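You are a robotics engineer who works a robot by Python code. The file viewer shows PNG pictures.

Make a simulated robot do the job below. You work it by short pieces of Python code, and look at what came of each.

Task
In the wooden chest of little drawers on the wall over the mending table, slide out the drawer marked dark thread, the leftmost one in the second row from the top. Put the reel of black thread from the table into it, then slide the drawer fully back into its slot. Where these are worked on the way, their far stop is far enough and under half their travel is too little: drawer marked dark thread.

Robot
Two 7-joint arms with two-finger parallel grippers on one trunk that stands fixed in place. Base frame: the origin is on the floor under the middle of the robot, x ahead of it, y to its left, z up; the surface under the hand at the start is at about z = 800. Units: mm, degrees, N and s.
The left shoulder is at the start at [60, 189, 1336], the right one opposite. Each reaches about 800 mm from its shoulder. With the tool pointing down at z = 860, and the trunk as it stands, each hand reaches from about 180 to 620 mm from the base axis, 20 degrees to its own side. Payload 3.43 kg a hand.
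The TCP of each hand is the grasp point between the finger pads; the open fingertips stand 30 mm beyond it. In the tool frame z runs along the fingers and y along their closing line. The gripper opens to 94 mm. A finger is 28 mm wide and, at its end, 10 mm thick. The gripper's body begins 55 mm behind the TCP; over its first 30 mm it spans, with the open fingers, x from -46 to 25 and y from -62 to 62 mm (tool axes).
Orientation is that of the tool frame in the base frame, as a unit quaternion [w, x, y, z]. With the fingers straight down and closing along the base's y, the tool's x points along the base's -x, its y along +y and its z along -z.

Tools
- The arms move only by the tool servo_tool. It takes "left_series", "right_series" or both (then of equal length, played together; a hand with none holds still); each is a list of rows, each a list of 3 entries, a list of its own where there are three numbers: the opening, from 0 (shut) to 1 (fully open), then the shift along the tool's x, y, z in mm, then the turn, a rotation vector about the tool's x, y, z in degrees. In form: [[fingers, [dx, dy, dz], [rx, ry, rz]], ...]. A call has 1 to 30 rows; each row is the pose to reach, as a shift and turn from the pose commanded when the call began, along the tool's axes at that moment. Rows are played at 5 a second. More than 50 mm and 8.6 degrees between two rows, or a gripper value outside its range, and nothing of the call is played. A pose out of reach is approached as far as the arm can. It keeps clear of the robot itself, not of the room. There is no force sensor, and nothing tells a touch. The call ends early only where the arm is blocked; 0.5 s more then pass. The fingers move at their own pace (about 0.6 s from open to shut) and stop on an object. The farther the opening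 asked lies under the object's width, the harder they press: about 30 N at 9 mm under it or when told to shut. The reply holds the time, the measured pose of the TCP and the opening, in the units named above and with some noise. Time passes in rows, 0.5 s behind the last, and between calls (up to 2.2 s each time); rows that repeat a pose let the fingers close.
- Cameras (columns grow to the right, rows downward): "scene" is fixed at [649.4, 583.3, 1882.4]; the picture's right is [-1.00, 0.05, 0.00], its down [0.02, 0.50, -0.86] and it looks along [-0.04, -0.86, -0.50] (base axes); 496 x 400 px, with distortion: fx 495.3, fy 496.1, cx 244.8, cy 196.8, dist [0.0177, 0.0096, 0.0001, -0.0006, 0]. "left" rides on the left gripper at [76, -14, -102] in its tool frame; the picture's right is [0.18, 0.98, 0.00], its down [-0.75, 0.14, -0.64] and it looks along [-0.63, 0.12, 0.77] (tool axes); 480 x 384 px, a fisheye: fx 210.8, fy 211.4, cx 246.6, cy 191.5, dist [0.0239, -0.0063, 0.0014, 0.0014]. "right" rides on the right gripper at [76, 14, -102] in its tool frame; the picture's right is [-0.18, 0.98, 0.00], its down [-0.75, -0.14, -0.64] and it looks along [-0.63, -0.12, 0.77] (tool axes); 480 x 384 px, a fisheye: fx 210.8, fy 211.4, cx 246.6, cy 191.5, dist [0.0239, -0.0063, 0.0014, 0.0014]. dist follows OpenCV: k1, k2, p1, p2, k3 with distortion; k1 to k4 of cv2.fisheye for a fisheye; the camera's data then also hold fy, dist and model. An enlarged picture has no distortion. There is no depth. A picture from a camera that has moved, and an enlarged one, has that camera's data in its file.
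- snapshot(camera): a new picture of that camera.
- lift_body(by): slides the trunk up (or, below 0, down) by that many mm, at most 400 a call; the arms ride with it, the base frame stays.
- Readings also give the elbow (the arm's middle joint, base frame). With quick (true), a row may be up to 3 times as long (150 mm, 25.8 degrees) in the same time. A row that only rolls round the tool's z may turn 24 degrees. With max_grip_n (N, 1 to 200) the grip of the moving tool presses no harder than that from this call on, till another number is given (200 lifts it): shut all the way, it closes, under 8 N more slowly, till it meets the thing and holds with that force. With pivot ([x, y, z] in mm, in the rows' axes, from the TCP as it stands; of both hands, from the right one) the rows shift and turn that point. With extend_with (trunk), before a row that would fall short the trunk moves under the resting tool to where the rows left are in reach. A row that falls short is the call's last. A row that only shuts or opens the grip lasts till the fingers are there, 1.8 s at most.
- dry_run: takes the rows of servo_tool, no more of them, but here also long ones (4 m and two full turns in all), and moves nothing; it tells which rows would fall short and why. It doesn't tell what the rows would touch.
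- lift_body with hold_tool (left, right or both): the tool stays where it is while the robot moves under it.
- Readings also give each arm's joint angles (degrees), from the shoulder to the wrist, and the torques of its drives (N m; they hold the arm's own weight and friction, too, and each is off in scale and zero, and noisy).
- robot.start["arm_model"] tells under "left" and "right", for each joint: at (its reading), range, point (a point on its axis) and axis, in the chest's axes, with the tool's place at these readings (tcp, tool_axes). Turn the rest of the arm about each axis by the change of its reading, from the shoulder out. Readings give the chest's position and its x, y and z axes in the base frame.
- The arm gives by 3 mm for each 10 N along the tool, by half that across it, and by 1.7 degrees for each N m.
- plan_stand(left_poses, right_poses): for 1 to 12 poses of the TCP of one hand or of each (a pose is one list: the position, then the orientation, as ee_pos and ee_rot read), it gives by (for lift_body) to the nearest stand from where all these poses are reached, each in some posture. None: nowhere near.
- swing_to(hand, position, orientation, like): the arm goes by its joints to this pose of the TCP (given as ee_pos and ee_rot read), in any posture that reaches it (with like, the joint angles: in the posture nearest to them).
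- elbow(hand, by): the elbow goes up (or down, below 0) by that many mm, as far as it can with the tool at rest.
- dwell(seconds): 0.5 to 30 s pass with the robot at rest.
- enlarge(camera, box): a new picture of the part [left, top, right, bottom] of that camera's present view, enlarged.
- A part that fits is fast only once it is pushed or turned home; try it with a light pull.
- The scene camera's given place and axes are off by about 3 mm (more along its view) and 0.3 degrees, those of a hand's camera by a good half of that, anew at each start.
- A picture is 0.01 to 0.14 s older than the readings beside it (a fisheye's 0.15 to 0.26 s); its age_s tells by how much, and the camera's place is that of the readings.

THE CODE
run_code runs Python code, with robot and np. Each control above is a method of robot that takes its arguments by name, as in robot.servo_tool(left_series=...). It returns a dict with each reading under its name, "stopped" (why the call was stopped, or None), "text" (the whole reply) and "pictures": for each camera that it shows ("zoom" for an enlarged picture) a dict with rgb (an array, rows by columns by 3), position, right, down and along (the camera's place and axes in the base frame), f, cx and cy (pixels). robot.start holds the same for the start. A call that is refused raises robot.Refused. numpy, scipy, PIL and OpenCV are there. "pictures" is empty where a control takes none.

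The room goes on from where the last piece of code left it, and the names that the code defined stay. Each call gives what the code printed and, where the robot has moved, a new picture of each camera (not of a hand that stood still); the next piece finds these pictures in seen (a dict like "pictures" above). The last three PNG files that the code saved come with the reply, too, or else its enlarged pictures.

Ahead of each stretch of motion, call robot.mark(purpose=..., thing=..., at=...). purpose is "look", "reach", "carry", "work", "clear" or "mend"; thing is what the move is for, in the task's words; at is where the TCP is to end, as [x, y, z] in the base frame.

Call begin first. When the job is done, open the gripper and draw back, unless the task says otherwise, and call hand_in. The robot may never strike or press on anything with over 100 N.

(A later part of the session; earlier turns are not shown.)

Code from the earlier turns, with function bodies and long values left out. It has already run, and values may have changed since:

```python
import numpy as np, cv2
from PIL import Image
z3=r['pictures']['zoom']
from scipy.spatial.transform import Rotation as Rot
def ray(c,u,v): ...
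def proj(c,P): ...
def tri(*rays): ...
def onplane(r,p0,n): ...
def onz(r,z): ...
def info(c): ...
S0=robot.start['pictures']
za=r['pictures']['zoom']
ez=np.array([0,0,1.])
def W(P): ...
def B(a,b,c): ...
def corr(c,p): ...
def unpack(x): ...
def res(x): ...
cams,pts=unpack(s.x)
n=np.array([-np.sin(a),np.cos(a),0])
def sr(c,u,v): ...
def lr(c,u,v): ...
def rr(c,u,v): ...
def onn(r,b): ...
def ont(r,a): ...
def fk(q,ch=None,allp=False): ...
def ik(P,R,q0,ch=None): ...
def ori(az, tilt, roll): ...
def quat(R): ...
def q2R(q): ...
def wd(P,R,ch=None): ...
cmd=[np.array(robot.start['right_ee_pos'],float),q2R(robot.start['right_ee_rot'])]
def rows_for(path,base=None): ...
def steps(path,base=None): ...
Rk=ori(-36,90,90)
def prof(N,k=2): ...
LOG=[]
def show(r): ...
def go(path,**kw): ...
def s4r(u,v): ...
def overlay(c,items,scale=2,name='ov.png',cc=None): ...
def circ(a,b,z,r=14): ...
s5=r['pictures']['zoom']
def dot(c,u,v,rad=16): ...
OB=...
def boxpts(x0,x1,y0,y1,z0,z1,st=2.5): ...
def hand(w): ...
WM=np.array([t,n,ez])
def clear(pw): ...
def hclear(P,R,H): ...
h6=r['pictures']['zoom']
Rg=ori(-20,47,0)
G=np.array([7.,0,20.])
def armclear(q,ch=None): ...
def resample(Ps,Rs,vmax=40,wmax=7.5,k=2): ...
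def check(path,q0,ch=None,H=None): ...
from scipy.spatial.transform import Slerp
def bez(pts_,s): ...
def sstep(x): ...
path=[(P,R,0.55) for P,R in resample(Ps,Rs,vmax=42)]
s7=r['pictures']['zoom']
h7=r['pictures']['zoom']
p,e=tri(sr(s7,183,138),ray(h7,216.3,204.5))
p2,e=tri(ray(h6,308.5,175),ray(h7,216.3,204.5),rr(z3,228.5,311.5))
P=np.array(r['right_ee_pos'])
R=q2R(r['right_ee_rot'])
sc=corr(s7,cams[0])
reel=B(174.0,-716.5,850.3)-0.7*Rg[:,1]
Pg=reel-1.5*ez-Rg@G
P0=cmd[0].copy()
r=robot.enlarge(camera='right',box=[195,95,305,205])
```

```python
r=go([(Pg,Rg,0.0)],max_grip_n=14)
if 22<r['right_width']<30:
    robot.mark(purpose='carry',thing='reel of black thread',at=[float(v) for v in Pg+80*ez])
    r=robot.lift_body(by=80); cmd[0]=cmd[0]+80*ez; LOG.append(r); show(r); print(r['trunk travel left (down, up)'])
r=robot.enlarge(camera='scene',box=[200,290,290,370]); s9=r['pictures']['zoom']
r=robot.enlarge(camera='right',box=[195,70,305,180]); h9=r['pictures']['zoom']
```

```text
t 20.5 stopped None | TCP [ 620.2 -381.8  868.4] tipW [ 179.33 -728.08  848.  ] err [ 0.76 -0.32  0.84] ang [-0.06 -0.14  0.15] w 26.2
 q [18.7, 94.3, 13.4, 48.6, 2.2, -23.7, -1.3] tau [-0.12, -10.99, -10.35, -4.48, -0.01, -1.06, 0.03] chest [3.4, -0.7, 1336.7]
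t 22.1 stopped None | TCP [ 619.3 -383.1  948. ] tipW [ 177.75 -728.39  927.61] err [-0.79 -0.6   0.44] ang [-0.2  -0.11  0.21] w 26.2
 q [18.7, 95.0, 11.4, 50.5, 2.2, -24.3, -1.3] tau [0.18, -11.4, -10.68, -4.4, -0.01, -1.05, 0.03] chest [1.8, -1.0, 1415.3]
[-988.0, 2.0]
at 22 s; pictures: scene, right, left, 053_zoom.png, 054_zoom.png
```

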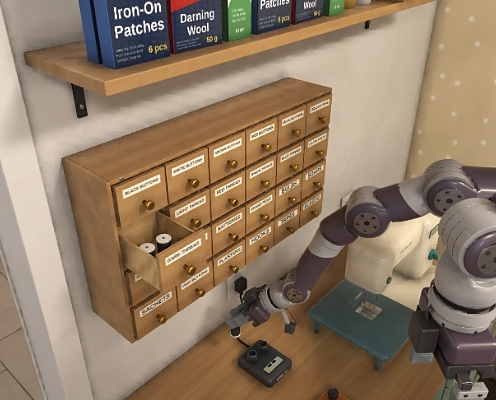

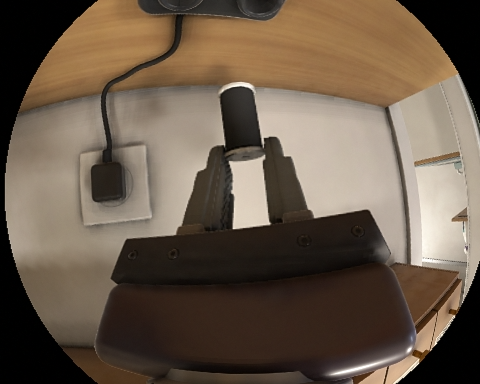

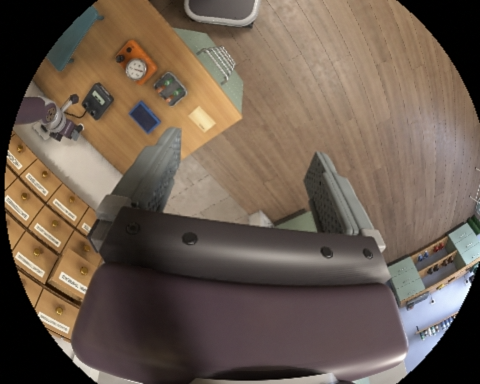

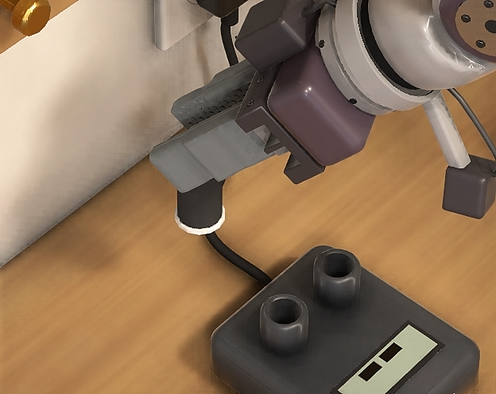

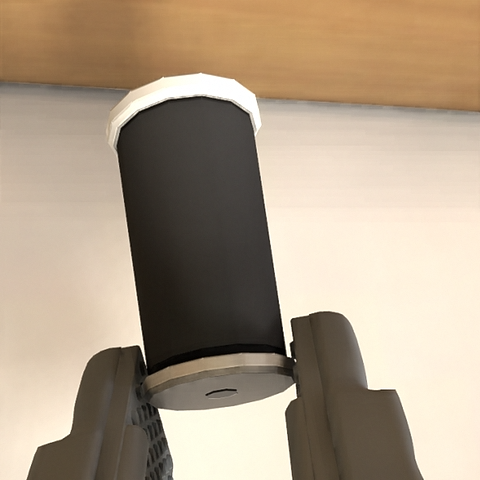

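```python
CHU=np.array([1.6,0,1415.5])
Gt=G+Rg.T@(1.5*ez)   # reel top centre in tool frame
upT=Rg.T@ez
def reelpts():
    e1=np.cross(upT,[0,1,0]);e2=np.array([0,1.,0])
    return np.array([Gt-upT*h_+14*(np.cos(a_)*e1+np.sin(a_)*e2) for h_ in np.linspace(0,50,11) for a_ in np.linspace(0,2*np.pi,24,endpoint=False)])
HR=np.concatenate([hand(27),reelpts()])
r=LOG[-1]; P=np.array(r['right_ee_pos']);R=q2R(r['right_ee_rot'])
overlay(h9,[([P+R@p for p in reelpts()[:24]],(255,0,0)),([P+R@p for p in reelpts()[-24:]],(255,0,0))],name='ov1.png')
overlay(s9,[([P+R@p for p in reelpts()[:24]],(255,0,0)),([P+R@p for p in reelpts()[-24:]],(255,0,0))],name='ov2.png',cc=corr(s9,cams[0]))
S=cmd[0]+Rg@Gt
E=B(461,-615.3,1449)
Rp=ori(-9,47,0)
ss=np.linspace(0,1,100)
Ts=[bez([S,S+[-130,45,70],[540,-250,1300],[560,-170,1480],E+[-90,-15,22],E],s_) for s_ in ss]
Rs=[];Ps=[]
for s_,T in zip(ss,Ts):
    azp=np.degrees(np.arctan2(T[1]+189,T[0]-60))
    w=sstep((s_-0.72)/0.28); az=azp*(1-w)+(-9)*w
    az+=(-20-np.degrees(np.arctan2(S[1]+189,S[0]-60)))*(1-sstep(s_/0.2))
    R=ori(az,47,0);Rs.append(R);Ps.append(T-R@Gt)
path=[(P,R,0.0) for P,R in resample(Ps,Rs,vmax=42,k=3)]
print(len(path),steps(path)); check(path,LOG[-1]['right_joint angles'],CHU,HR)
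Ppl=B(461,-615.3,1394.5)-Rp@Gt
print(hclear(Ppl,Rp,hand(33)),hclear(Ppl,Rp,reelpts()))
print(robot.dry_run(right_series=rows_for(path+[(Ppl,Rp,0)]))['text'])
```

```text
21 [(10.3, 0.0), (20.5, 0.2), (30.7, 0.6), (41.0, 1.2), (41.0, 1.4), (41.0, 1.4), (41.0, 1.5), (41.0, 1.6), (41.0, 1.7), (41.0, 1.8), (41.0, 1.9), (41.0, 1.9), (41.0, 2.0), (41.0, 2.0), (41.0, 2.0), (40.9, 1.8), (40.9, 0.5), (40.9, 5.2), (30.7, 4.3), (20.5, 1.8), (10.3, 0.3)]
[ 174.78 -719.67  932.22] 0.0 [ 19.  96.   5.  58.   2. -27.  -1.] 0.0 tubes 39.6 ('chest', 64.7)
[ 168.84 -704.4   944.53] 0.0 [ 19.  91.   6.  67.   2. -32.  -1.] 0.0 tubes 45.4 ('chest', 77.6)
[ 163.65 -684.18  967.12] 0.0 [ 18.  85.   8.  77.   1. -37.  -0.] 0.0 chest 48.0 ('chest', 96.4)
[ 162.04 -661.8  1001.52] 0.0 [ 17.  77.   9.  88.   0. -42.  -0.] 0.0 chest 41.9 ('sew', 101.69999999999999)
[ 164.65 -643.41 1038.24] 0.0 [ 16.  69.  10.  97.   0. -44.  -0.] 0.0 chest 51.0 ('sew', 112.1)
[ 170.24 -627.97 1076.01] 0.0 [ 15.  62.  11. 104.  -0. -44.  -0.] 0.0 chest 45.8 ('sew', 132.3)
[ 178.12 -614.68 1114.23] 0.0 [ 14.  54.  12. 110.  -0. -43.  -0.] 0.0 chest 45.9 ('chest', 157.9)
[ 187.93 -603.09 1152.58] 0.0 [ 12.  47.  13. 114.  -0. -40.  -0.] 0.0 chest 57.1 ('chest', 166.9)
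[ 199.5  -592.92 1190.87] 0.0 [ 10.  39.  13. 116.  -0. -35.  -0.] 0.0 chest 66.8 ('chest', 174.2)
[ 212.8  -584.02 1228.94] 0.0 [  8.  32.  13. 117.  -0. -30.  -0.] 0.0 chest 75.3 ('shelf', 179.6)
[ 227.91 -576.34 1266.62] 0.0 [  7.  26.  13. 117.  -0. -23.  -0.] 0.0 chest 82.5 ('chest', 184.2)
[ 245.1  -569.99 1303.68] 0.0 [  5.  21.  13. 115.  -0. -15.   0.] 0.0 chest 88.5 ('chest', 186.8)
[ 264.73 -565.15 1339.75] 0.0 [  3.  18.  12. 111.  -0.  -8.   0.] 0.0 chest 92.9 ('shelf', 179.5)
[ 287.43 -562.29 1374.19] 0.0 [  1.  16.  11. 106.  -5.  -0.   5.] 0.01 front 81.8 ('shelf', 161.0)
[ 314.1  -562.22 1405.76] 0.0 [-1. 16. 11. 99.  0.  8. -0.] 0.0 front 64.1 ('shelf', 141.3)
[ 345.65 -566.33 1432.02] 0.0 [-3. 19.  9. 90.  0. 15. -0.] 0.0 front 41.9 ('shelf', 123.1)
[ 381.29 -576.47 1449.06] 0.0 [-5. 25.  8. 78. -5. 22.  7.] 0.0 front 14.3 ('shelf', 109.1)
[ 417.47 -593.05 1454.37] 0.0 [ -8.  34.   6.  64. -16.  30.  22.] 0.0 front 18.3 ('shelf', 102.4)
[ 443.36 -608.32 1451.86] 0.0 [-10.  43.   4.  51. -20.  38.  28.] 0.0 front 15.8 ('shelf', 96.5)
[ 459.96 -619.35 1448.1 ] 0.0 [-11.  51.   2.  39. -20.  44.  28.] 0.0 front 13.6 ('shelf', 90.19999999999999)
[ 468.12 -625.07 1445.8 ] 0.0 [-11.  56.   1.  31. -19.  48.  27.] 0.0 front 15.5 ('shelf', 86.0)
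{'front': 4.0, 'left': 4.1, 'right': 35.3, 'chest': 32.6, 'upknob': 20.4, 'knob': 49.5, 'shelf': 111.7, 'charger': 592.4, 'tubes': 584.8, 'sew': 514.5, 'sewt': 664.4, 'table': 581.1, 'wall': 187.6, 'reels': 20.6} {'front': 12.1, 'left': 11.1, 'right': 51.1, 'chest': 51.8, 'upknob': 41.1, 'knob': 21.4, 'shelf': 261.5, 'charger': 567.7, 'tubes': 555.2, 'sew': 559.8, 'sewt': 675.0, 'table': 544.5, 'wall': 206.8, 'reels': 6.0}
every row is in reach
at 22 s; pictures: scene, ov1.png, ov2.png
```

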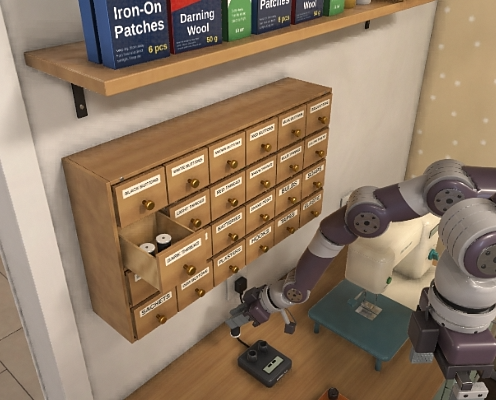

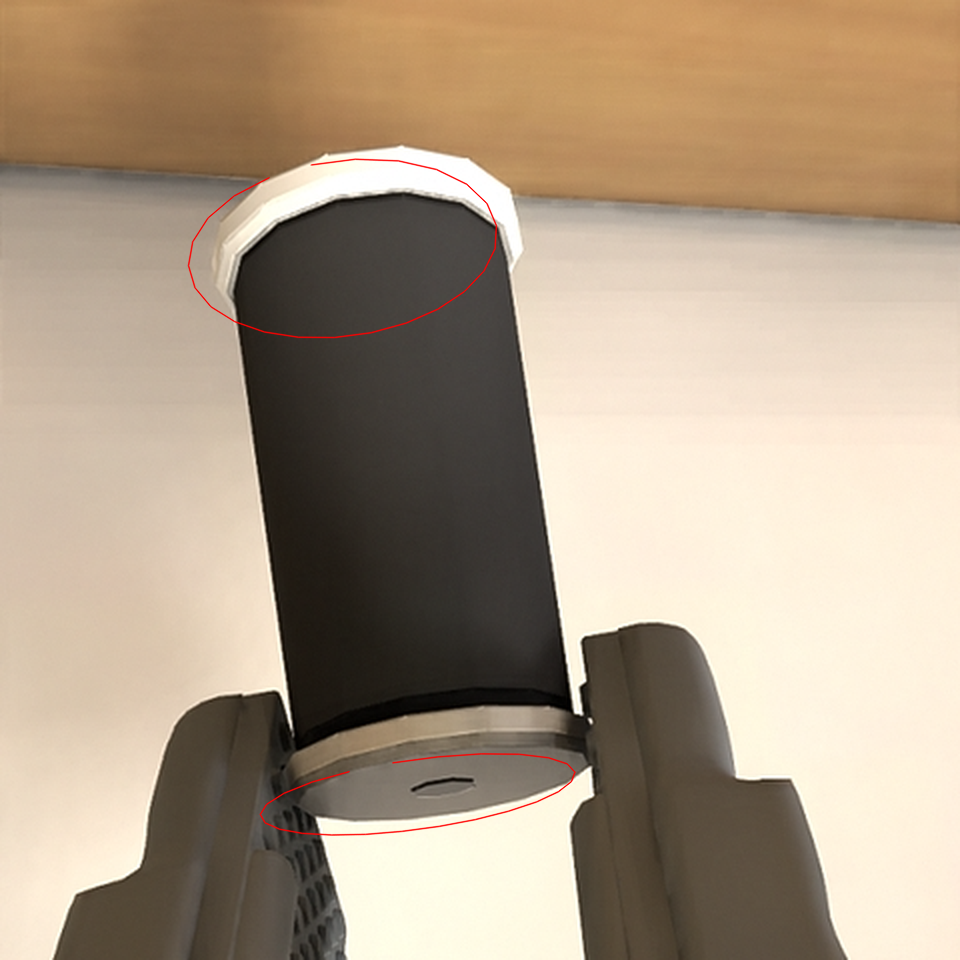

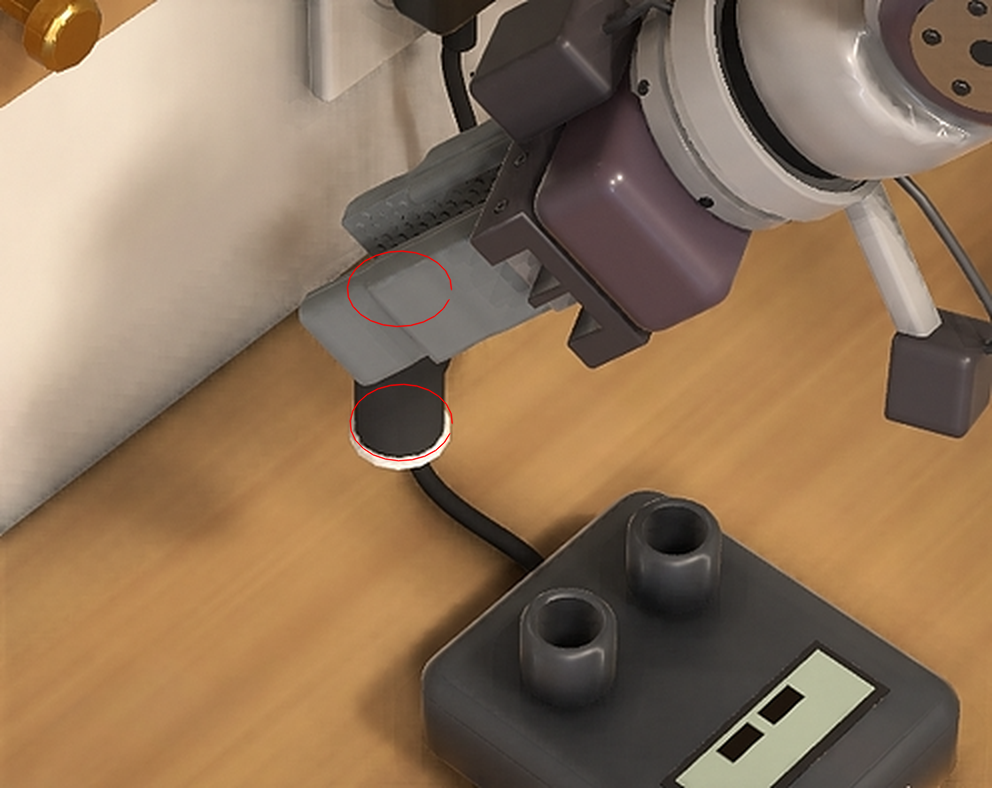

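```python
E=B(461,-614.5,1450)
Ts=[bez([S,S+[-135,45,65],[535,-248,1300],[555,-170,1505],E+[-90,-15,26],E],s_) for s_ in ss]
Rs=[];Ps=[]
for s_,T in zip(ss,Ts):
    azp=np.degrees(np.arctan2(T[1]+189,T[0]-60))
    w=sstep((s_-0.70)/0.30); az=azp*(1-w)+(-9)*w
    az+=(-20-np.degrees(np.arctan2(S[1]+189,S[0]-60)))*(1-sstep(s_/0.2))
    R=ori(az,47,0);Rs.append(R);Ps.append(T-R@Gt)
path=[(P,R,0.0) for P,R in resample(Ps,Rs,vmax=42,k=3)]
print([min(hclear(P,R,HR).values()) for P,R,g in path])
d=robot.dry_run(right_series=rows_for(path))['text']; print(d)
if 'every row is in reach' in d:
    robot.mark(purpose='carry',thing='reel of black thread',at=[float(v) for v in Ppl])
    r=go(path)
r=robot.enlarge(camera='scene',box=[115,190,205,275]); s10=r['pictures']['zoom']
r=robot.enlarge(camera='right',box=[160,0,340,170]); h10=r['pictures']['zoom']
```

```text
[39.2, 44.6, 49.8, 44.3, 53.9, 47.6, 49.3, 60.6, 70.3, 78.8, 85.9, 91.8, 96.1, 85.8, 71.6, 45.2, 22.2, 23.3, 18.6, 14.6, 15.5]
every row is in reach
t 27.4 stopped None | TCP [ 748.2 -108.8 1467.7] tipW [ 466.26 -622.78 1447.21] err [-1.9   1.43  0.44] ang [-0.05  0.09  0.22] w 26.1
 q [-10.8, 57.0, -7.5, 41.5, -20.3, 45.5, 28.2] tau [0.18, -12.27, -14.02, -7.95, -0.3, -1.05, 0.08] chest [2.8, 0.6, 1415.6]
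at 27 s; pictures: scene, right, 060_zoom.png, 061_zoom.png
```

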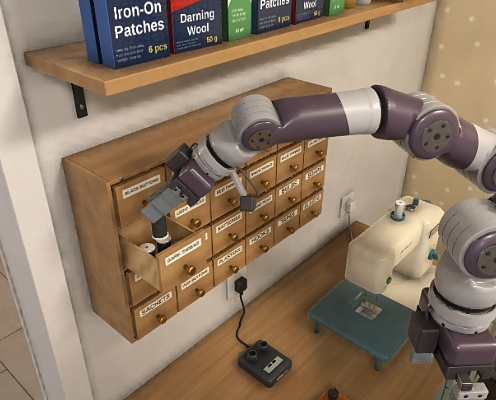

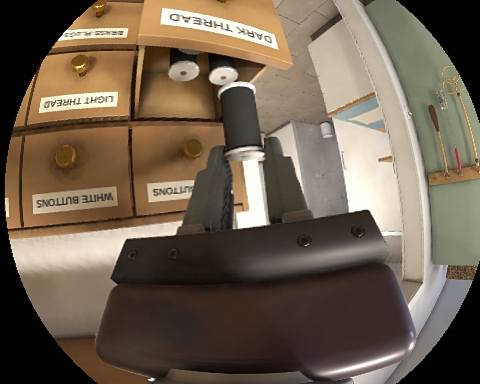

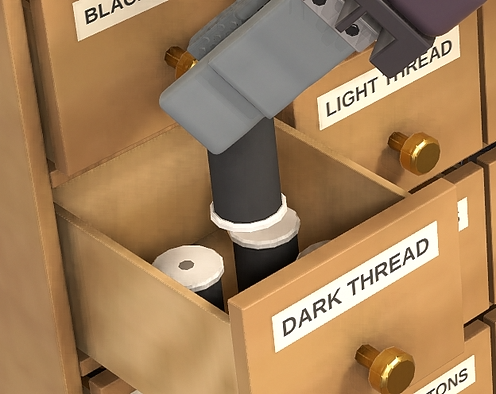

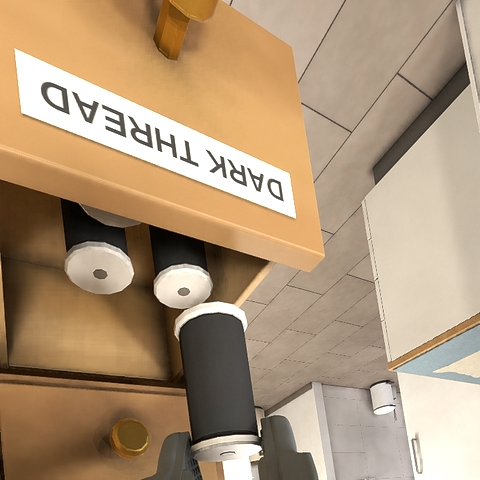

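```python
r=robot.enlarge(camera='right',box=[165,35,290,110]); h11=r['pictures']['zoom']
r_=LOG[-1]; P=np.array(r_['right_ee_pos']);R=q2R(r_['right_ee_rot'])
def hc(c,R):
    d=dict(c); d['position']=np.array(c['position'])-1.8*R[:,1]; return d
c10=hc(h10,R)
for nm,a_,b_ in [('A',sr(s5,168.7,206),(184,292)),('B',sr(s5,266.5,150.7),(100,274)),('TL',sr(s5,239,262),(324,254)),('TLin',sr(s5,223,250),(309,272)),('labTL',sr(s5,279,272),(296,218)),('labTR',sr(s5,487,152),(21,113))]:
    p,e=tri(a_,ray(c10,*b_)); print(nm,W(p),e)
print('left wall top',[W(onz(ray(c10,*uv),1377.5)) for uv in [(270,262),(277,264),(240,304)]])
print('right wall top',[W(onz(ray(c10,*uv),1377.5)) for uv in [(3,260),(8,365)]])
print('C edge',[W(onz(ray(c10,*uv),1360)) for uv in [(81,205),(108,224),(140,224)]])
cc=hc(h11,R)
overlay(h11,[(circ(465.6,-649.5,1361),(255,0,0)),(circ(427.5,-650,1361),(255,0,0)),(circ(426,-610.5,1361),(0,255,0)),(circ(465,-610.5,1361),(0,0,255)),([P+R@p for p in reelpts()[-24:]],(255,0,255))],cc=cc)
```

```text
A [ 466.24 -648.83 1362.34] [0.58, 0.58]
B [ 427.86 -649.81 1361.91] [0.58, 0.58]
TL [ 489.37 -583.69 1387.49] [0.1, 0.1]
TLin [ 489.13 -591.25 1388.16] [0.58, 0.58]
labTL [ 477.54 -582.36 1378.4 ] [0.55, 0.55]
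labTR [ 396.82 -583.66 1376.74] [0.9, 0.9]
left wall top [array([ 481.96, -603.79, 1377.5 ]), array([ 485.31, -603.74, 1377.5 ]), array([ 483.81, -630.04, 1377.5 ])]
right wall top [array([ 391.45, -634.25, 1377.5 ]), array([ 390.77, -711.07, 1377.5 ])]
C edge [array([ 416.74, -621.77, 1360.  ]), array([ 426.81, -626.37, 1360.  ]), array([ 437.79, -622.29, 1360.  ])]
at 27 s; pictures: ov.png
```

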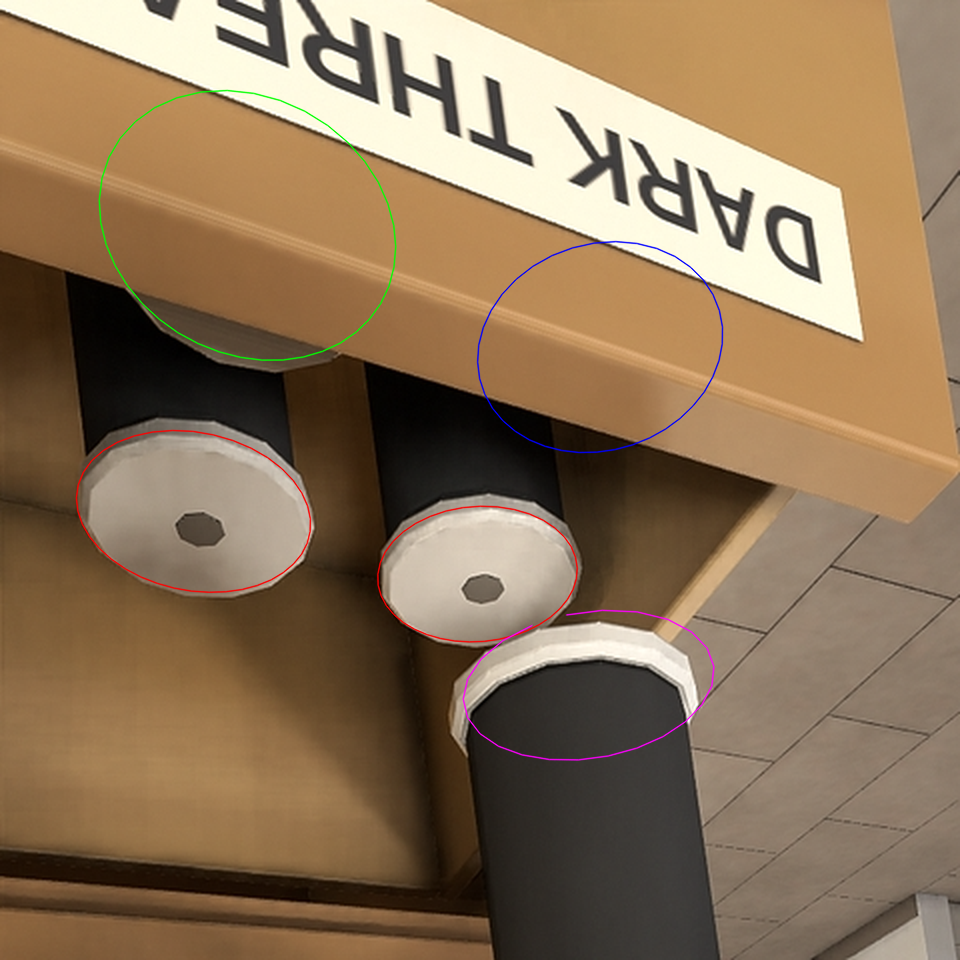

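```python
OB['front']=(387,490.5,-590.5,-582,1308,1389); OB['left']=(484,488.5,-714,-590,1310,1377.5)
REELS=[(466.1,-649),(427.7,-650),(427,-611.3)]
for z in (1393,1394,1395,1396):
    Pq=B(461,-615.5,z)-Rp@Gt; c=hclear(Pq,Rp,hand(35)); print(z,c['front'],c['left'],c['upknob'],hclear(Pq,Rp,reelpts())['reels'])
Ppl=B(462,-616.3,1395)-Rp@Gt
P0=cmd[0].copy()
robot.mark(purpose='carry',thing='reel of black thread',at=[float(v) for v in Ppl])
r=go([(P0+(Ppl-P0)*np.array([min(1,2*s_),min(1,2*s_),s_]),Rp,0.0) for s_ in (0.1,0.3,0.52,0.72,0.87,0.96,1.0)])
r=robot.enlarge(camera='scene',box=[120,205,203,272]); s12=r['pictures']['zoom']
r=robot.enlarge(camera='right',box=[185,75,315,190]); h12=r['pictures']['zoom']
```

```text
1393 2.0 2.1 20.7 5.9
1394 2.8 3.1 20.1 5.9
1395 3.4 4.1 19.4 5.9
1396 4.0 5.1 18.8 5.9
t 29.8 stopped None | TCP [ 751.  -109.7 1413.4] tipW [ 467.61 -625.39 1392.91] err [-1.55  0.61  1.14] ang [-0.05  0.09  0.22] w 26.1
 q [-10.8, 55.1, -2.3, 48.7, -24.9, 35.8, 34.2] tau [-0.07, -12.22, -14.14, -7.5, -0.3, -1.12, 0.07] chest [2.8, 0.6, 1415.6]
at 30 s; pictures: scene, right, 065_zoom.png, 066_zoom.png
```

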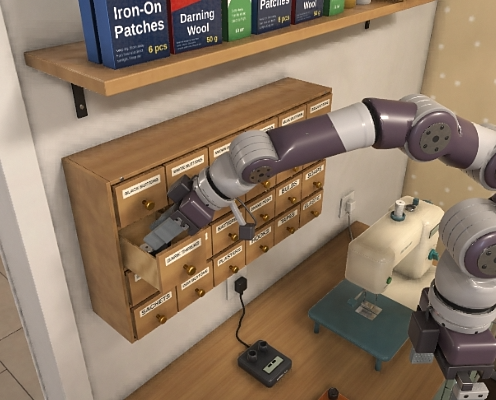

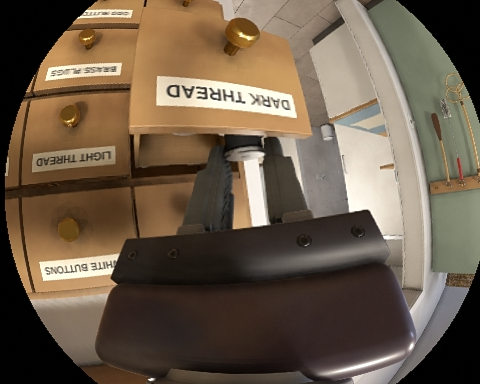

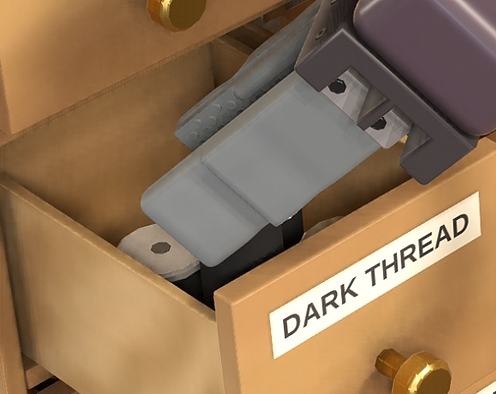

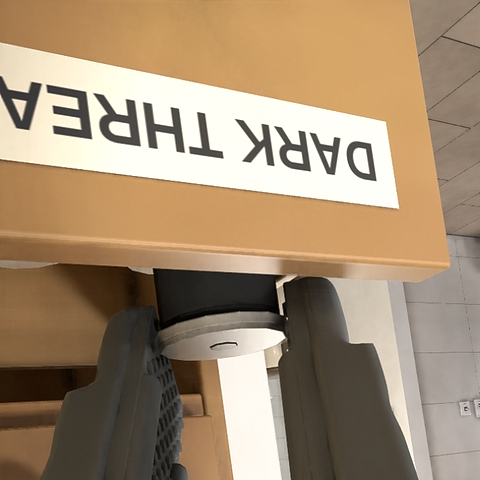

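```python
robot.mark(purpose='clear',thing='reel of black thread',at=[float(v) for v in Ppl])
r=go([(Ppl,Rp,0.36)])
r=robot.enlarge(camera='scene',box=[120,205,203,272]); s13=r['pictures']['zoom']
r=robot.enlarge(camera='right',box=[185,75,315,190]); h13=r['pictures']['zoom']
```

```text
t 30.6 stopped None | TCP [ 750.7 -109.6 1413.4] tipW [ 467.47 -625.11 1392.91] err [-1.69  0.9   1.14] ang [-0.05  0.09  0.22] w 34.0
 q [-10.8, 55.0, -2.2, 48.8, -25.0, 35.8, 34.3] tau [-0.08, -12.35, -14.19, -7.44, -0.26, -0.93, 0.06] chest [2.8, 0.6, 1415.6]
at 31 s; pictures: scene, right, 069_zoom.png, 070_zoom.png
```

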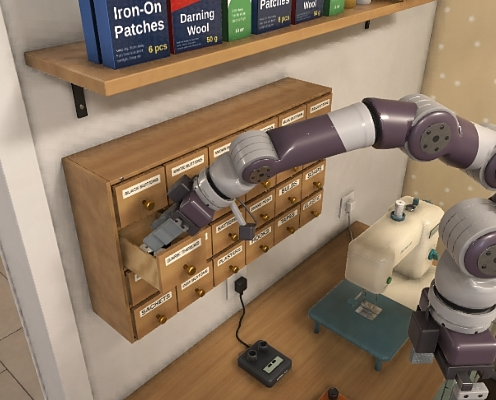

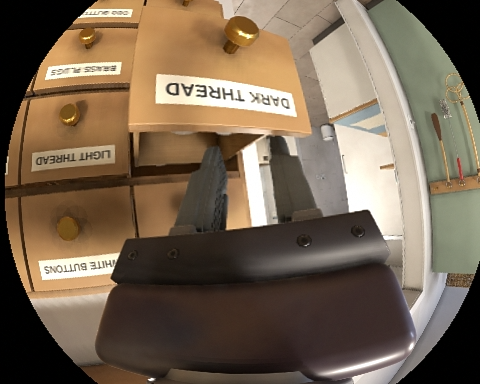

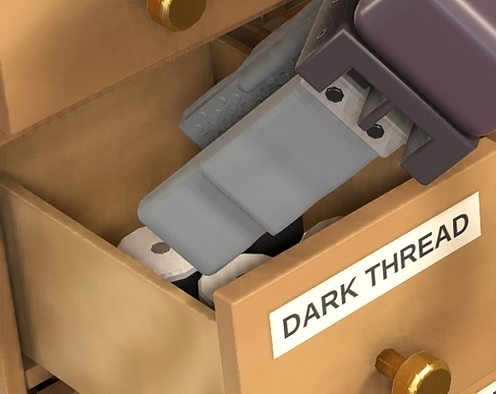

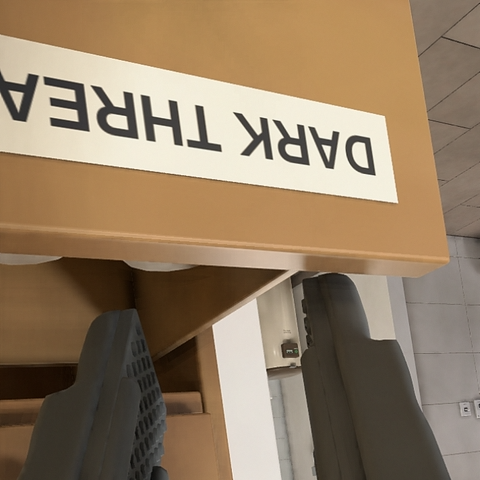

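```python
H0=hand(0)
q_now=np.array(LOG[-1]['right_joint angles'])
def contact(R,H=H0):
    # leading point of the closed fingertips towards the wall (corners rounded by about 2.5 mm)
    c=np.array([-11.5,-7.5,27.5]); return c+2.5*(R.T@(-n))
for az,th in [(-15,60),(-15,70),(-20,65),(-20,72),(-22,68),(-25,65),(-25,72),(-30,65)]:
    R=ori(az,th,0); C=contact(R); out=[]
    q=q_now
    for nn in (-550,-610,-665):
        q,e=ik(B(438.7,nn,1338.5)-R@C,R,np.array([-15,50,5,60,-90,45,90.]),CHU); out.append((np.round(q[4:]),e))
    print(az,th,round(np.degrees(np.arccos(-R[:,2]@n)),1),out)
```

```text
-15 60 41.5 [(array([-103.,   32.,  126.]), 0.0), (array([-101.,   26.,  118.]), 0.0), (array([-91.,  21., 104.]), 0.0)]
-15 70 35.6 [(array([-122.,   42.,  145.]), 0.0), (array([-125.,   36.,  143.]), 0.0), (array([-125.,   30.,  138.]), 0.0)]
-20 65 34.9 [(array([-105.,   40.,  131.]), 0.0), (array([-105.,   35.,  126.]), 0.0), (array([-100.,   29.,  116.]), 0.0)]
-20 72 30.6 [(array([-115.,   47.,  142.]), 0.0), (array([-118.,   41.,  139.]), 0.0), (array([-118.,   35.,  134.]), 0.0)]
-22 68 31.5 [(array([-106.,   45.,  134.]), 0.0), (array([-107.,   39.,  129.]), 0.0), (array([-104.,   33.,  122.]), 0.0)]
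-25 65 31.7 [(array([-97.,  44., 126.]), 0.0), (array([-96.,  39., 120.]), 0.0), (array([-91.,  34., 110.]), 0.0)]
-25 72 26.7 [(array([-107.,   50.,  136.]), 0.0), (array([-109.,   45.,  132.]), 0.0), (array([-107.,   39.,  126.]), 0.0)]
-30 65 29.0 [(array([-89.,  49., 122.]), 0.0), (array([-89.,  44., 115.]), 0.0), (array([-84.,  40., 105.]), 0.0)]
at 31 s; pictures: none, as the robot has not moved
```

```python
Rc=ori(-25,70,0); C=contact(Rc)
kf=-563.0   # knob face now
Pc0=B(439.2,kf+12,1338.3)-Rc@C
P0=cmd[0].copy()
sl=Slerp([0,1],Rot.from_matrix([Rp,Rc]))
T0=P0+Rp@C; T1=Pc0+Rc@C
Ts=[bez([T0,T0+B(-12,22,32),B(432,-528,1425),T1+B(0,38,8),T1],s_) for s_ in ss]
Rs=[sl(sstep((s_-0.1)/0.9)).as_matrix() for s_ in ss]
Ps=[T-R@C for T,R in zip(Ts,Rs)]
pp=resample(Ps,Rs,vmax=24,wmax=5,k=2)
path=[(P,R,max(0.0,0.36*(1-max(0,i-1)/5))) for i,(P,R) in enumerate(pp)]
OB['knob']=(429,449,-583,-562.5,1329,1348)
print(len(path),steps(path))
q=q_now
for P,R,g in path:
    q,e=ik(P,R,q,CHU); c=hclear(P,R,hand(g*94+4)); print(W(P+R@C),round(g,2),np.round(q),e,c['front'],c['left'],c['knob'],c['upknob'])
Pend=B(439.2,-664.5,1338.3)-Rc@C
pw=(H0@Rc.T+Pend)@WM.T; print('deepest n of hand at end',pw[:,1].min(),'of body',pw[(H0[:,2]<-50)][:,1].min())
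print(robot.dry_run(right_series=rows_for(path+[(Pend,Rc,0)]))['text'])
```

```text
10 [(7.9, 0.0), (15.6, 0.1), (23.5, 2.1), (23.5, 3.8), (23.4, 4.7), (21.6, 4.9), (20.8, 4.9), (22.1, 4.9), (15.4, 2.2), (7.8, 0.3)]
[ 464.77 -632.57 1406.52] 0.36 [-11.  53.   3.  45. -25.  37.  34.] 0.0 3.2 9.6 51.4 18.5
[ 459.78 -619.6  1413.74] 0.36 [-12.  49.   4.  50. -27.  35.  37.] 0.0 5.3 18.6 51.8 28.4
[ 452.89 -597.65 1416.7 ] 0.29 [-14.  43.   5.  59. -37.  31.  49.] 0.0 7.7 34.1 49.0 52.4
[ 447.19 -576.22 1412.51] 0.22 [-17.  39.   7.  68. -54.  29.  69.] 0.0 11.3 45.9 43.7 76.4
[ 442.85 -557.34 1402.62] 0.14 [-20.  38.   7.  75. -73.  31.  91.] 0.0 23.5 54.3 35.2 98.4
[ 440.12 -543.41 1389.05] 0.07 [-23.  38.   8.  79. -87.  35. 109.] 0.0 34.4 61.7 32.8 116.7
[ 438.75 -534.96 1372.55] 0.0 [-26.  41.   8.  81. -96.  41. 122.] 0.0 44.6 67.8 33.5 131.2
[ 438.64 -534.82 1352.73] 0.0 [ -27.   46.    8.   81. -101.   47.  130.] 0.0 45.0 67.1 26.2 139.5
[ 439.1  -543.77 1341.16] 0.0 [ -26.   49.    8.   79. -104.   49.  133.] 0.0 36.2 58.3 16.7 137.6
[ 439.2 -551.  1338.3] 0.0 [ -26.   50.    8.   78. -104.   49.  134.] 0.0 28.9 51.8 9.4 133.3
deepest n of hand at end -665.8685117178884 of body -609.8703476208541
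every row is in reach
at 31 s; pictures: scene
```

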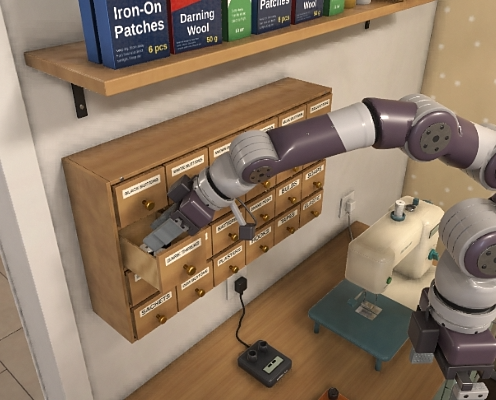

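```python
Ts=[bez([T0,T0+B(-8,10,46),B(432,-526,1448),T1+B(0,38,8),T1],s_) for s_ in ss]
Ps=[T-R@C for T,R in zip(Ts,Rs)]
pp=resample(Ps,Rs,vmax=26,wmax=5.5,k=2)
path=[(P,R,max(0.0,0.36*(1-max(0,i-1)/5))) for i,(P,R) in enumerate(pp)]
cl=[min(hclear(P,R,hand(g*94+2)).values()) for P,R,g in path]; print(cl)
d=robot.dry_run(right_series=rows_for(path+[(Pend,Rc,0)]))['text']; print(d)
if 'every row is in reach' in d and min(cl)>4:
    robot.mark(purpose='reach',thing='knob of the drawer marked dark thread',at=[float(v) for v in Pc0])
    r=go(path)
r=robot.enlarge(camera='scene',box=[120,212,203,285]); s14=r['pictures']['zoom']
r=robot.enlarge(camera='right',box=[185,75,315,190]); h14=r['pictures']['zoom']
```

```text
[6.6, 11.8, 18.7, 17.8, 28.4, 36.2, 35.8, 26.9, 17.2, 9.8]
every row is in reach
t 33.1 stopped None | TCP [ 672.5  -59.3 1337.2] tipW [ 444.37 -543.06 1326.95] err [-1.41  1.34  0.3 ] ang [-0.13  0.04  0.23] w 0.0
 q [-25.9, 40.2, 26.3, 66.7, -102.3, 48.1, 130.6] tau [0.26, -10.74, -13.43, -6.11, -0.46, 0.88, -0.04] chest [2.5, 0.9, 1415.4]
at 33 s; pictures: scene, right, 076_zoom.png, 077_zoom.png
```

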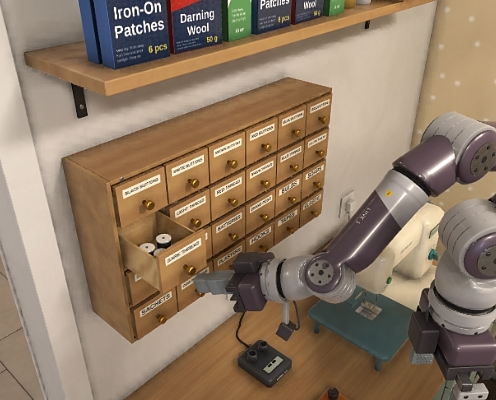

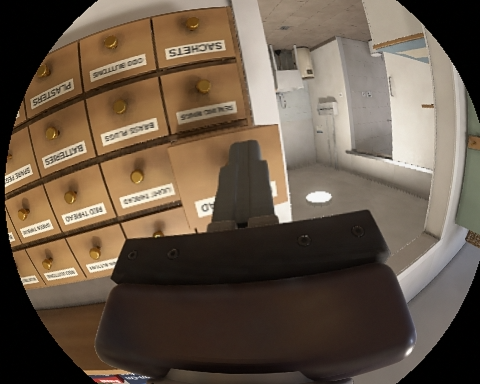

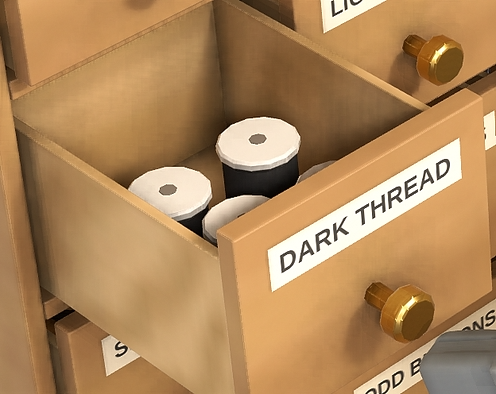

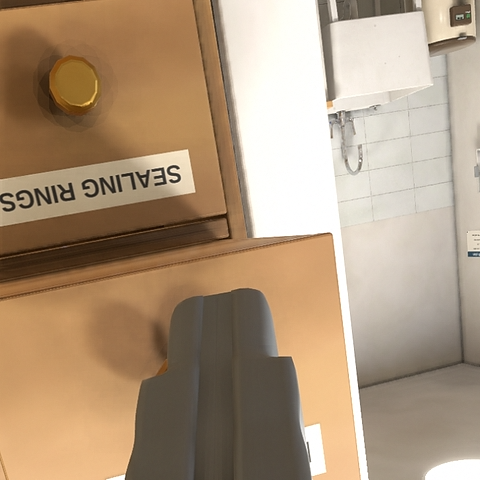

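```python
r_=LOG[-1]; P=np.array(r_['right_ee_pos']);R=q2R(r_['right_ee_rot'])
print('contact pt',W(P+R@C),'knob face',onn(sr(s14,417,320),-562.5),onn(sr(s14,417,320),-564))
print('new reel top edge',[W(onz(sr(s14,*uv),1362)) for uv in [(202,222),(240,196)]])
r=robot.enlarge(camera='scene',box=[160,245,243,312]); s15=r['pictures']['zoom']
tipq=[P+R@np.array(v) for v in [(14,10,30),(-14,10,30),(-14,-10,30),(14,-10,30),(14,10,30)]]
overlay(s15,[(tipq,(255,0,0)),([P+R@C,P+R@C-13*n],(0,255,0)),([B(439.2+9*np.cos(a_),-563,1338.5+9*np.sin(a_)) for a_ in np.linspace(0,6.3,30)],(0,0,255))],cc=corr(s15,cams[0]))
```

```text
contact pt [ 437.93 -549.64 1338.63] knob face [ 436.94 -562.5  1336.79] [ 435.68 -564.   1335.21]
new reel top edge [array([ 469.87, -625.9 , 1362.  ]), array([ 452.79, -627.75, 1362.  ])]
at 33 s; pictures: ov.png
```

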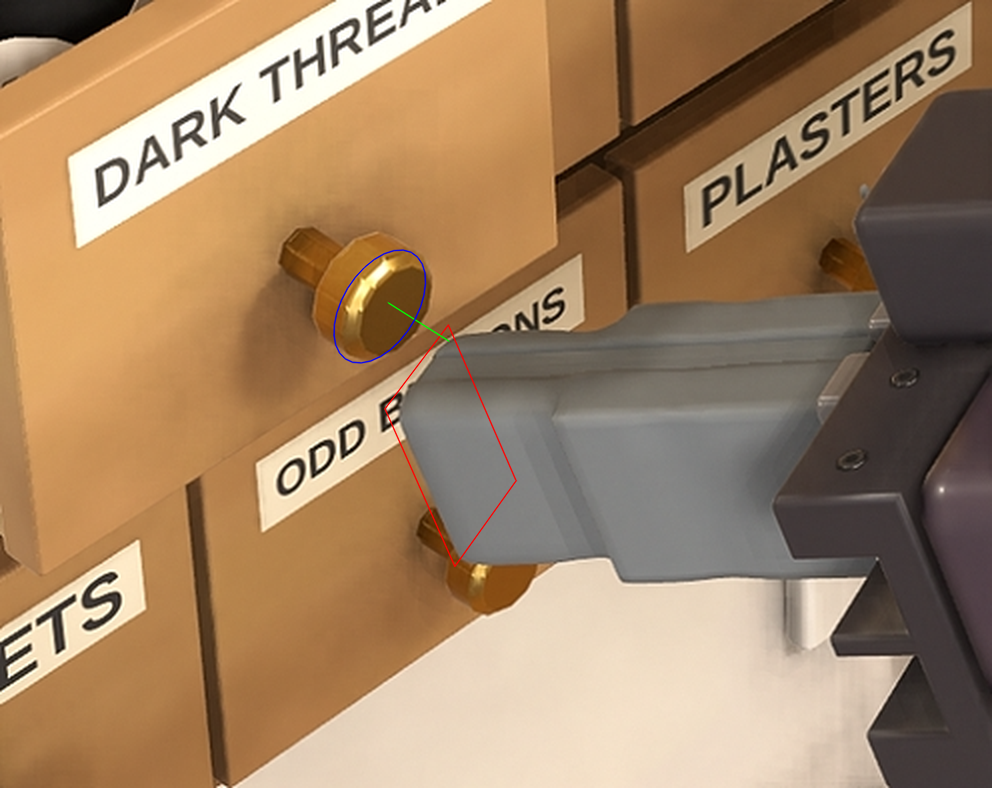

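```python
def Pc(nn): return B(439.2,nn,1338.5)-Rc@C
robot.mark(purpose='work',thing='drawer marked dark thread',at=[float(v) for v in Pc(-666.5)])
r=go([(Pc(nn),Rc,0.0) for nn in (-556,-563,-571,-583,-598,-613,-628,-641,-651,-658,-663,-666.5)])
r=robot.enlarge(camera='scene',box=[105,195,190,280]); s16=r['pictures']['zoom']
r=robot.enlarge(camera='right',box=[160,85,330,225]); h16=r['pictures']['zoom']
print(W(np.array(LOG[-1]['right_ee_pos'])+q2R(LOG[-1]['right_ee_rot'])@C))
for nm,uv in [('labTL',(135,233)),('labBL',(139,265)),('TL',(111,223)),('BL',(130,356))]:
    o,d=ray(za,*uv); print(nm,'at start ->',proj(s16,o+900*d))
```

```text
t 35.9 stopped None | TCP [ 751.4 -138.3 1338.2] tipW [ 444.54 -654.68 1327.88] err [-1.26  5.19  1.1 ] ang [-0.16  0.22  0.32] w 0.0
 q [-14.1, 52.7, 18.1, 53.0, -101.6, 37.1, 119.9] tau [5.55, -12.5, -16.22, -9.02, -0.68, 1.73, -0.02] chest [0.1, 1.5, 1415.9]
[ 438.13 -661.29 1339.56]
labTL at start -> [159.69 185.55]
labBL at start -> [164.87 226.97]
TL at start -> [128.62 172.61]
BL at start -> [153.22 344.73]
at 36 s; pictures: scene, right, 081_zoom.png, 082_zoom.png
```

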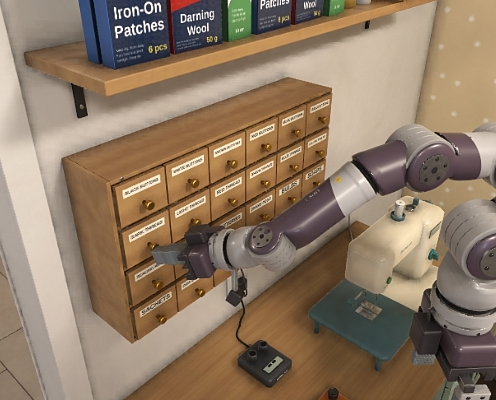

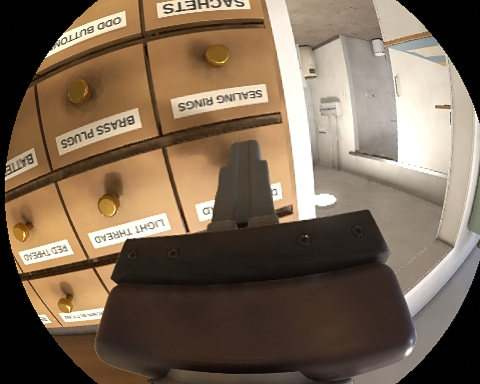

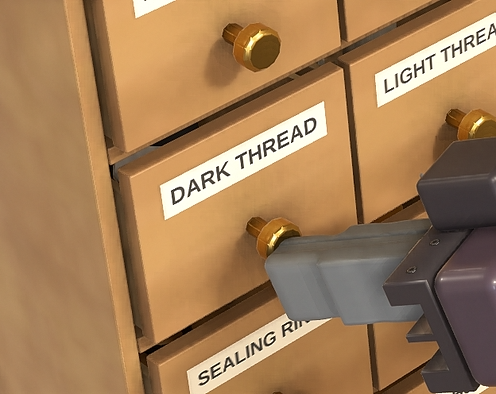

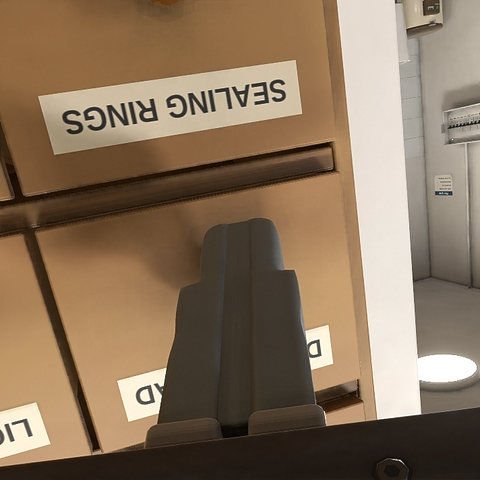

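```python
robot.mark(purpose='clear',thing='drawer marked dark thread',at=[float(v) for v in Pc(-560)])
r=go([(Pc(nn),Rc,g_) for nn,g_ in ((-657,0.0),(-640,0.0),(-616,0.35),(-591,0.7),(-571,1.0),(-560,1.0))])
r=robot.enlarge(camera='scene',box=[105,170,215,280]); zf=r['pictures']['zoom']
Image.fromarray(np.hstack([za['rgb'],zf['rgb']])).save('cmp.png')
Image.fromarray(np.hstack([S0['scene']['rgb'],robot.snapshot(camera='scene')['pictures']['scene']['rgb']])).save('cmp2.png')
a_=cv2.cvtColor(za['rgb'],cv2.COLOR_RGB2GRAY).astype(np.float32); b_=cv2.cvtColor(zf['rgb'],cv2.COLOR_RGB2GRAY).astype(np.float32)
for nm,sl_ in [('dark label',np.s_[175:262,128:270]),('black label',np.s_[20:107,108:250])]:
    print(nm,cv2.phaseCorrelate(a_[sl_].copy(),b_[sl_].copy()))
```

```text
t 37.5 stopped None | TCP [ 678.2  -64.7 1338.2] tipW [ 444.46 -551.   1328.03] err [-1.18  2.49  1.1 ] ang [-0.22 -0.1  -0.09] w 94.3
 q [-24.9, 40.4, 27.6, 64.1, -102.0, 47.4, 129.4] tau [0.63, -10.53, -13.67, -6.83, -0.49, 0.83, -0.02] chest [1.4, 1.3, 1415.4]
dark label ((0.005548153530568811, 0.011313522800087128), 0.9826566985727828)
black label ((-0.001904630255737061, 0.02301391074004755), 0.9922106001296161)
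at 37 s; pictures: scene, right, cmp.png, cmp2.png
```

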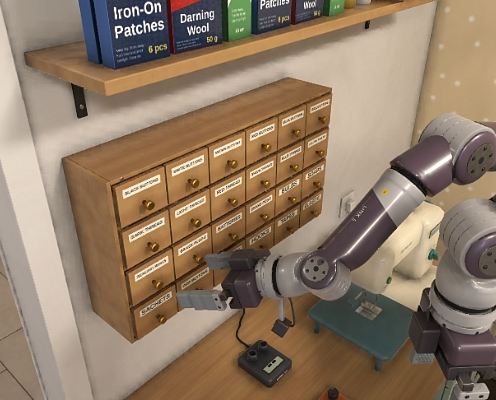

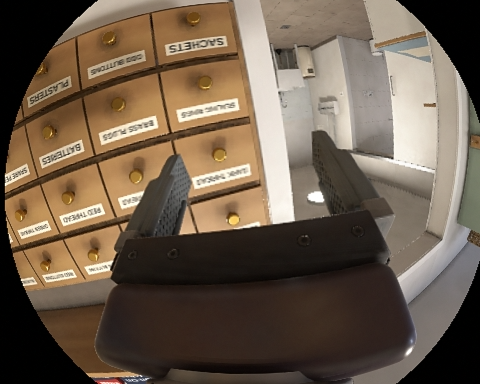

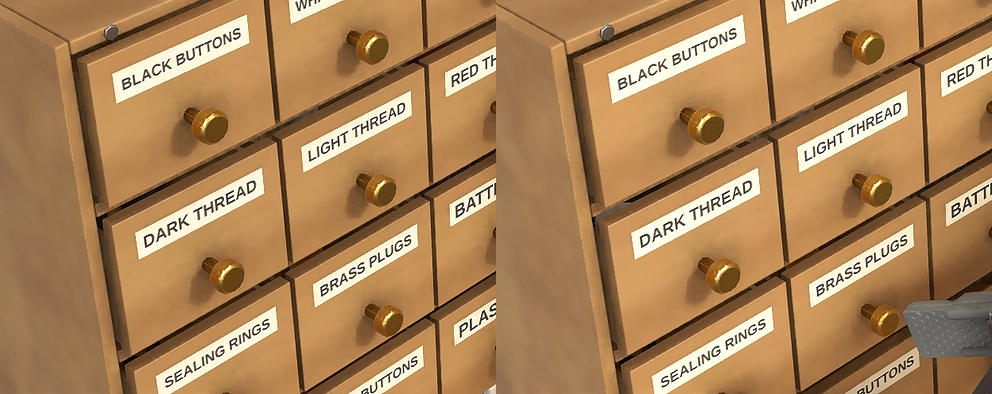

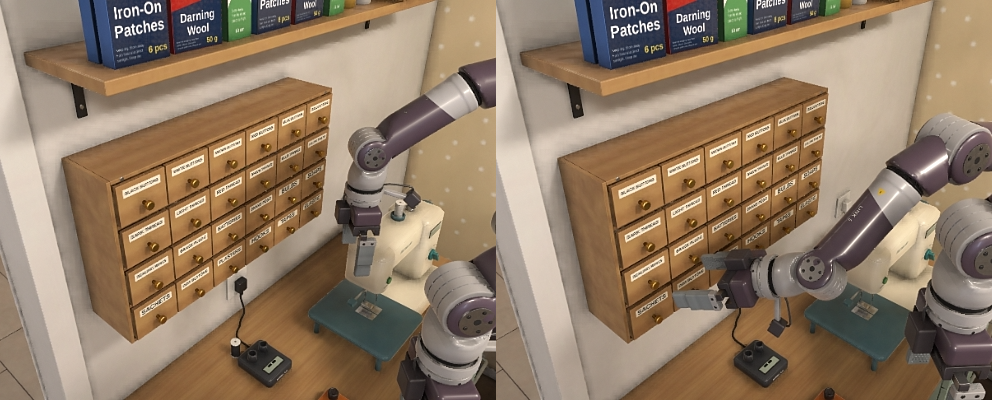

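Request:
hand_in()

```text
Handed in.
```

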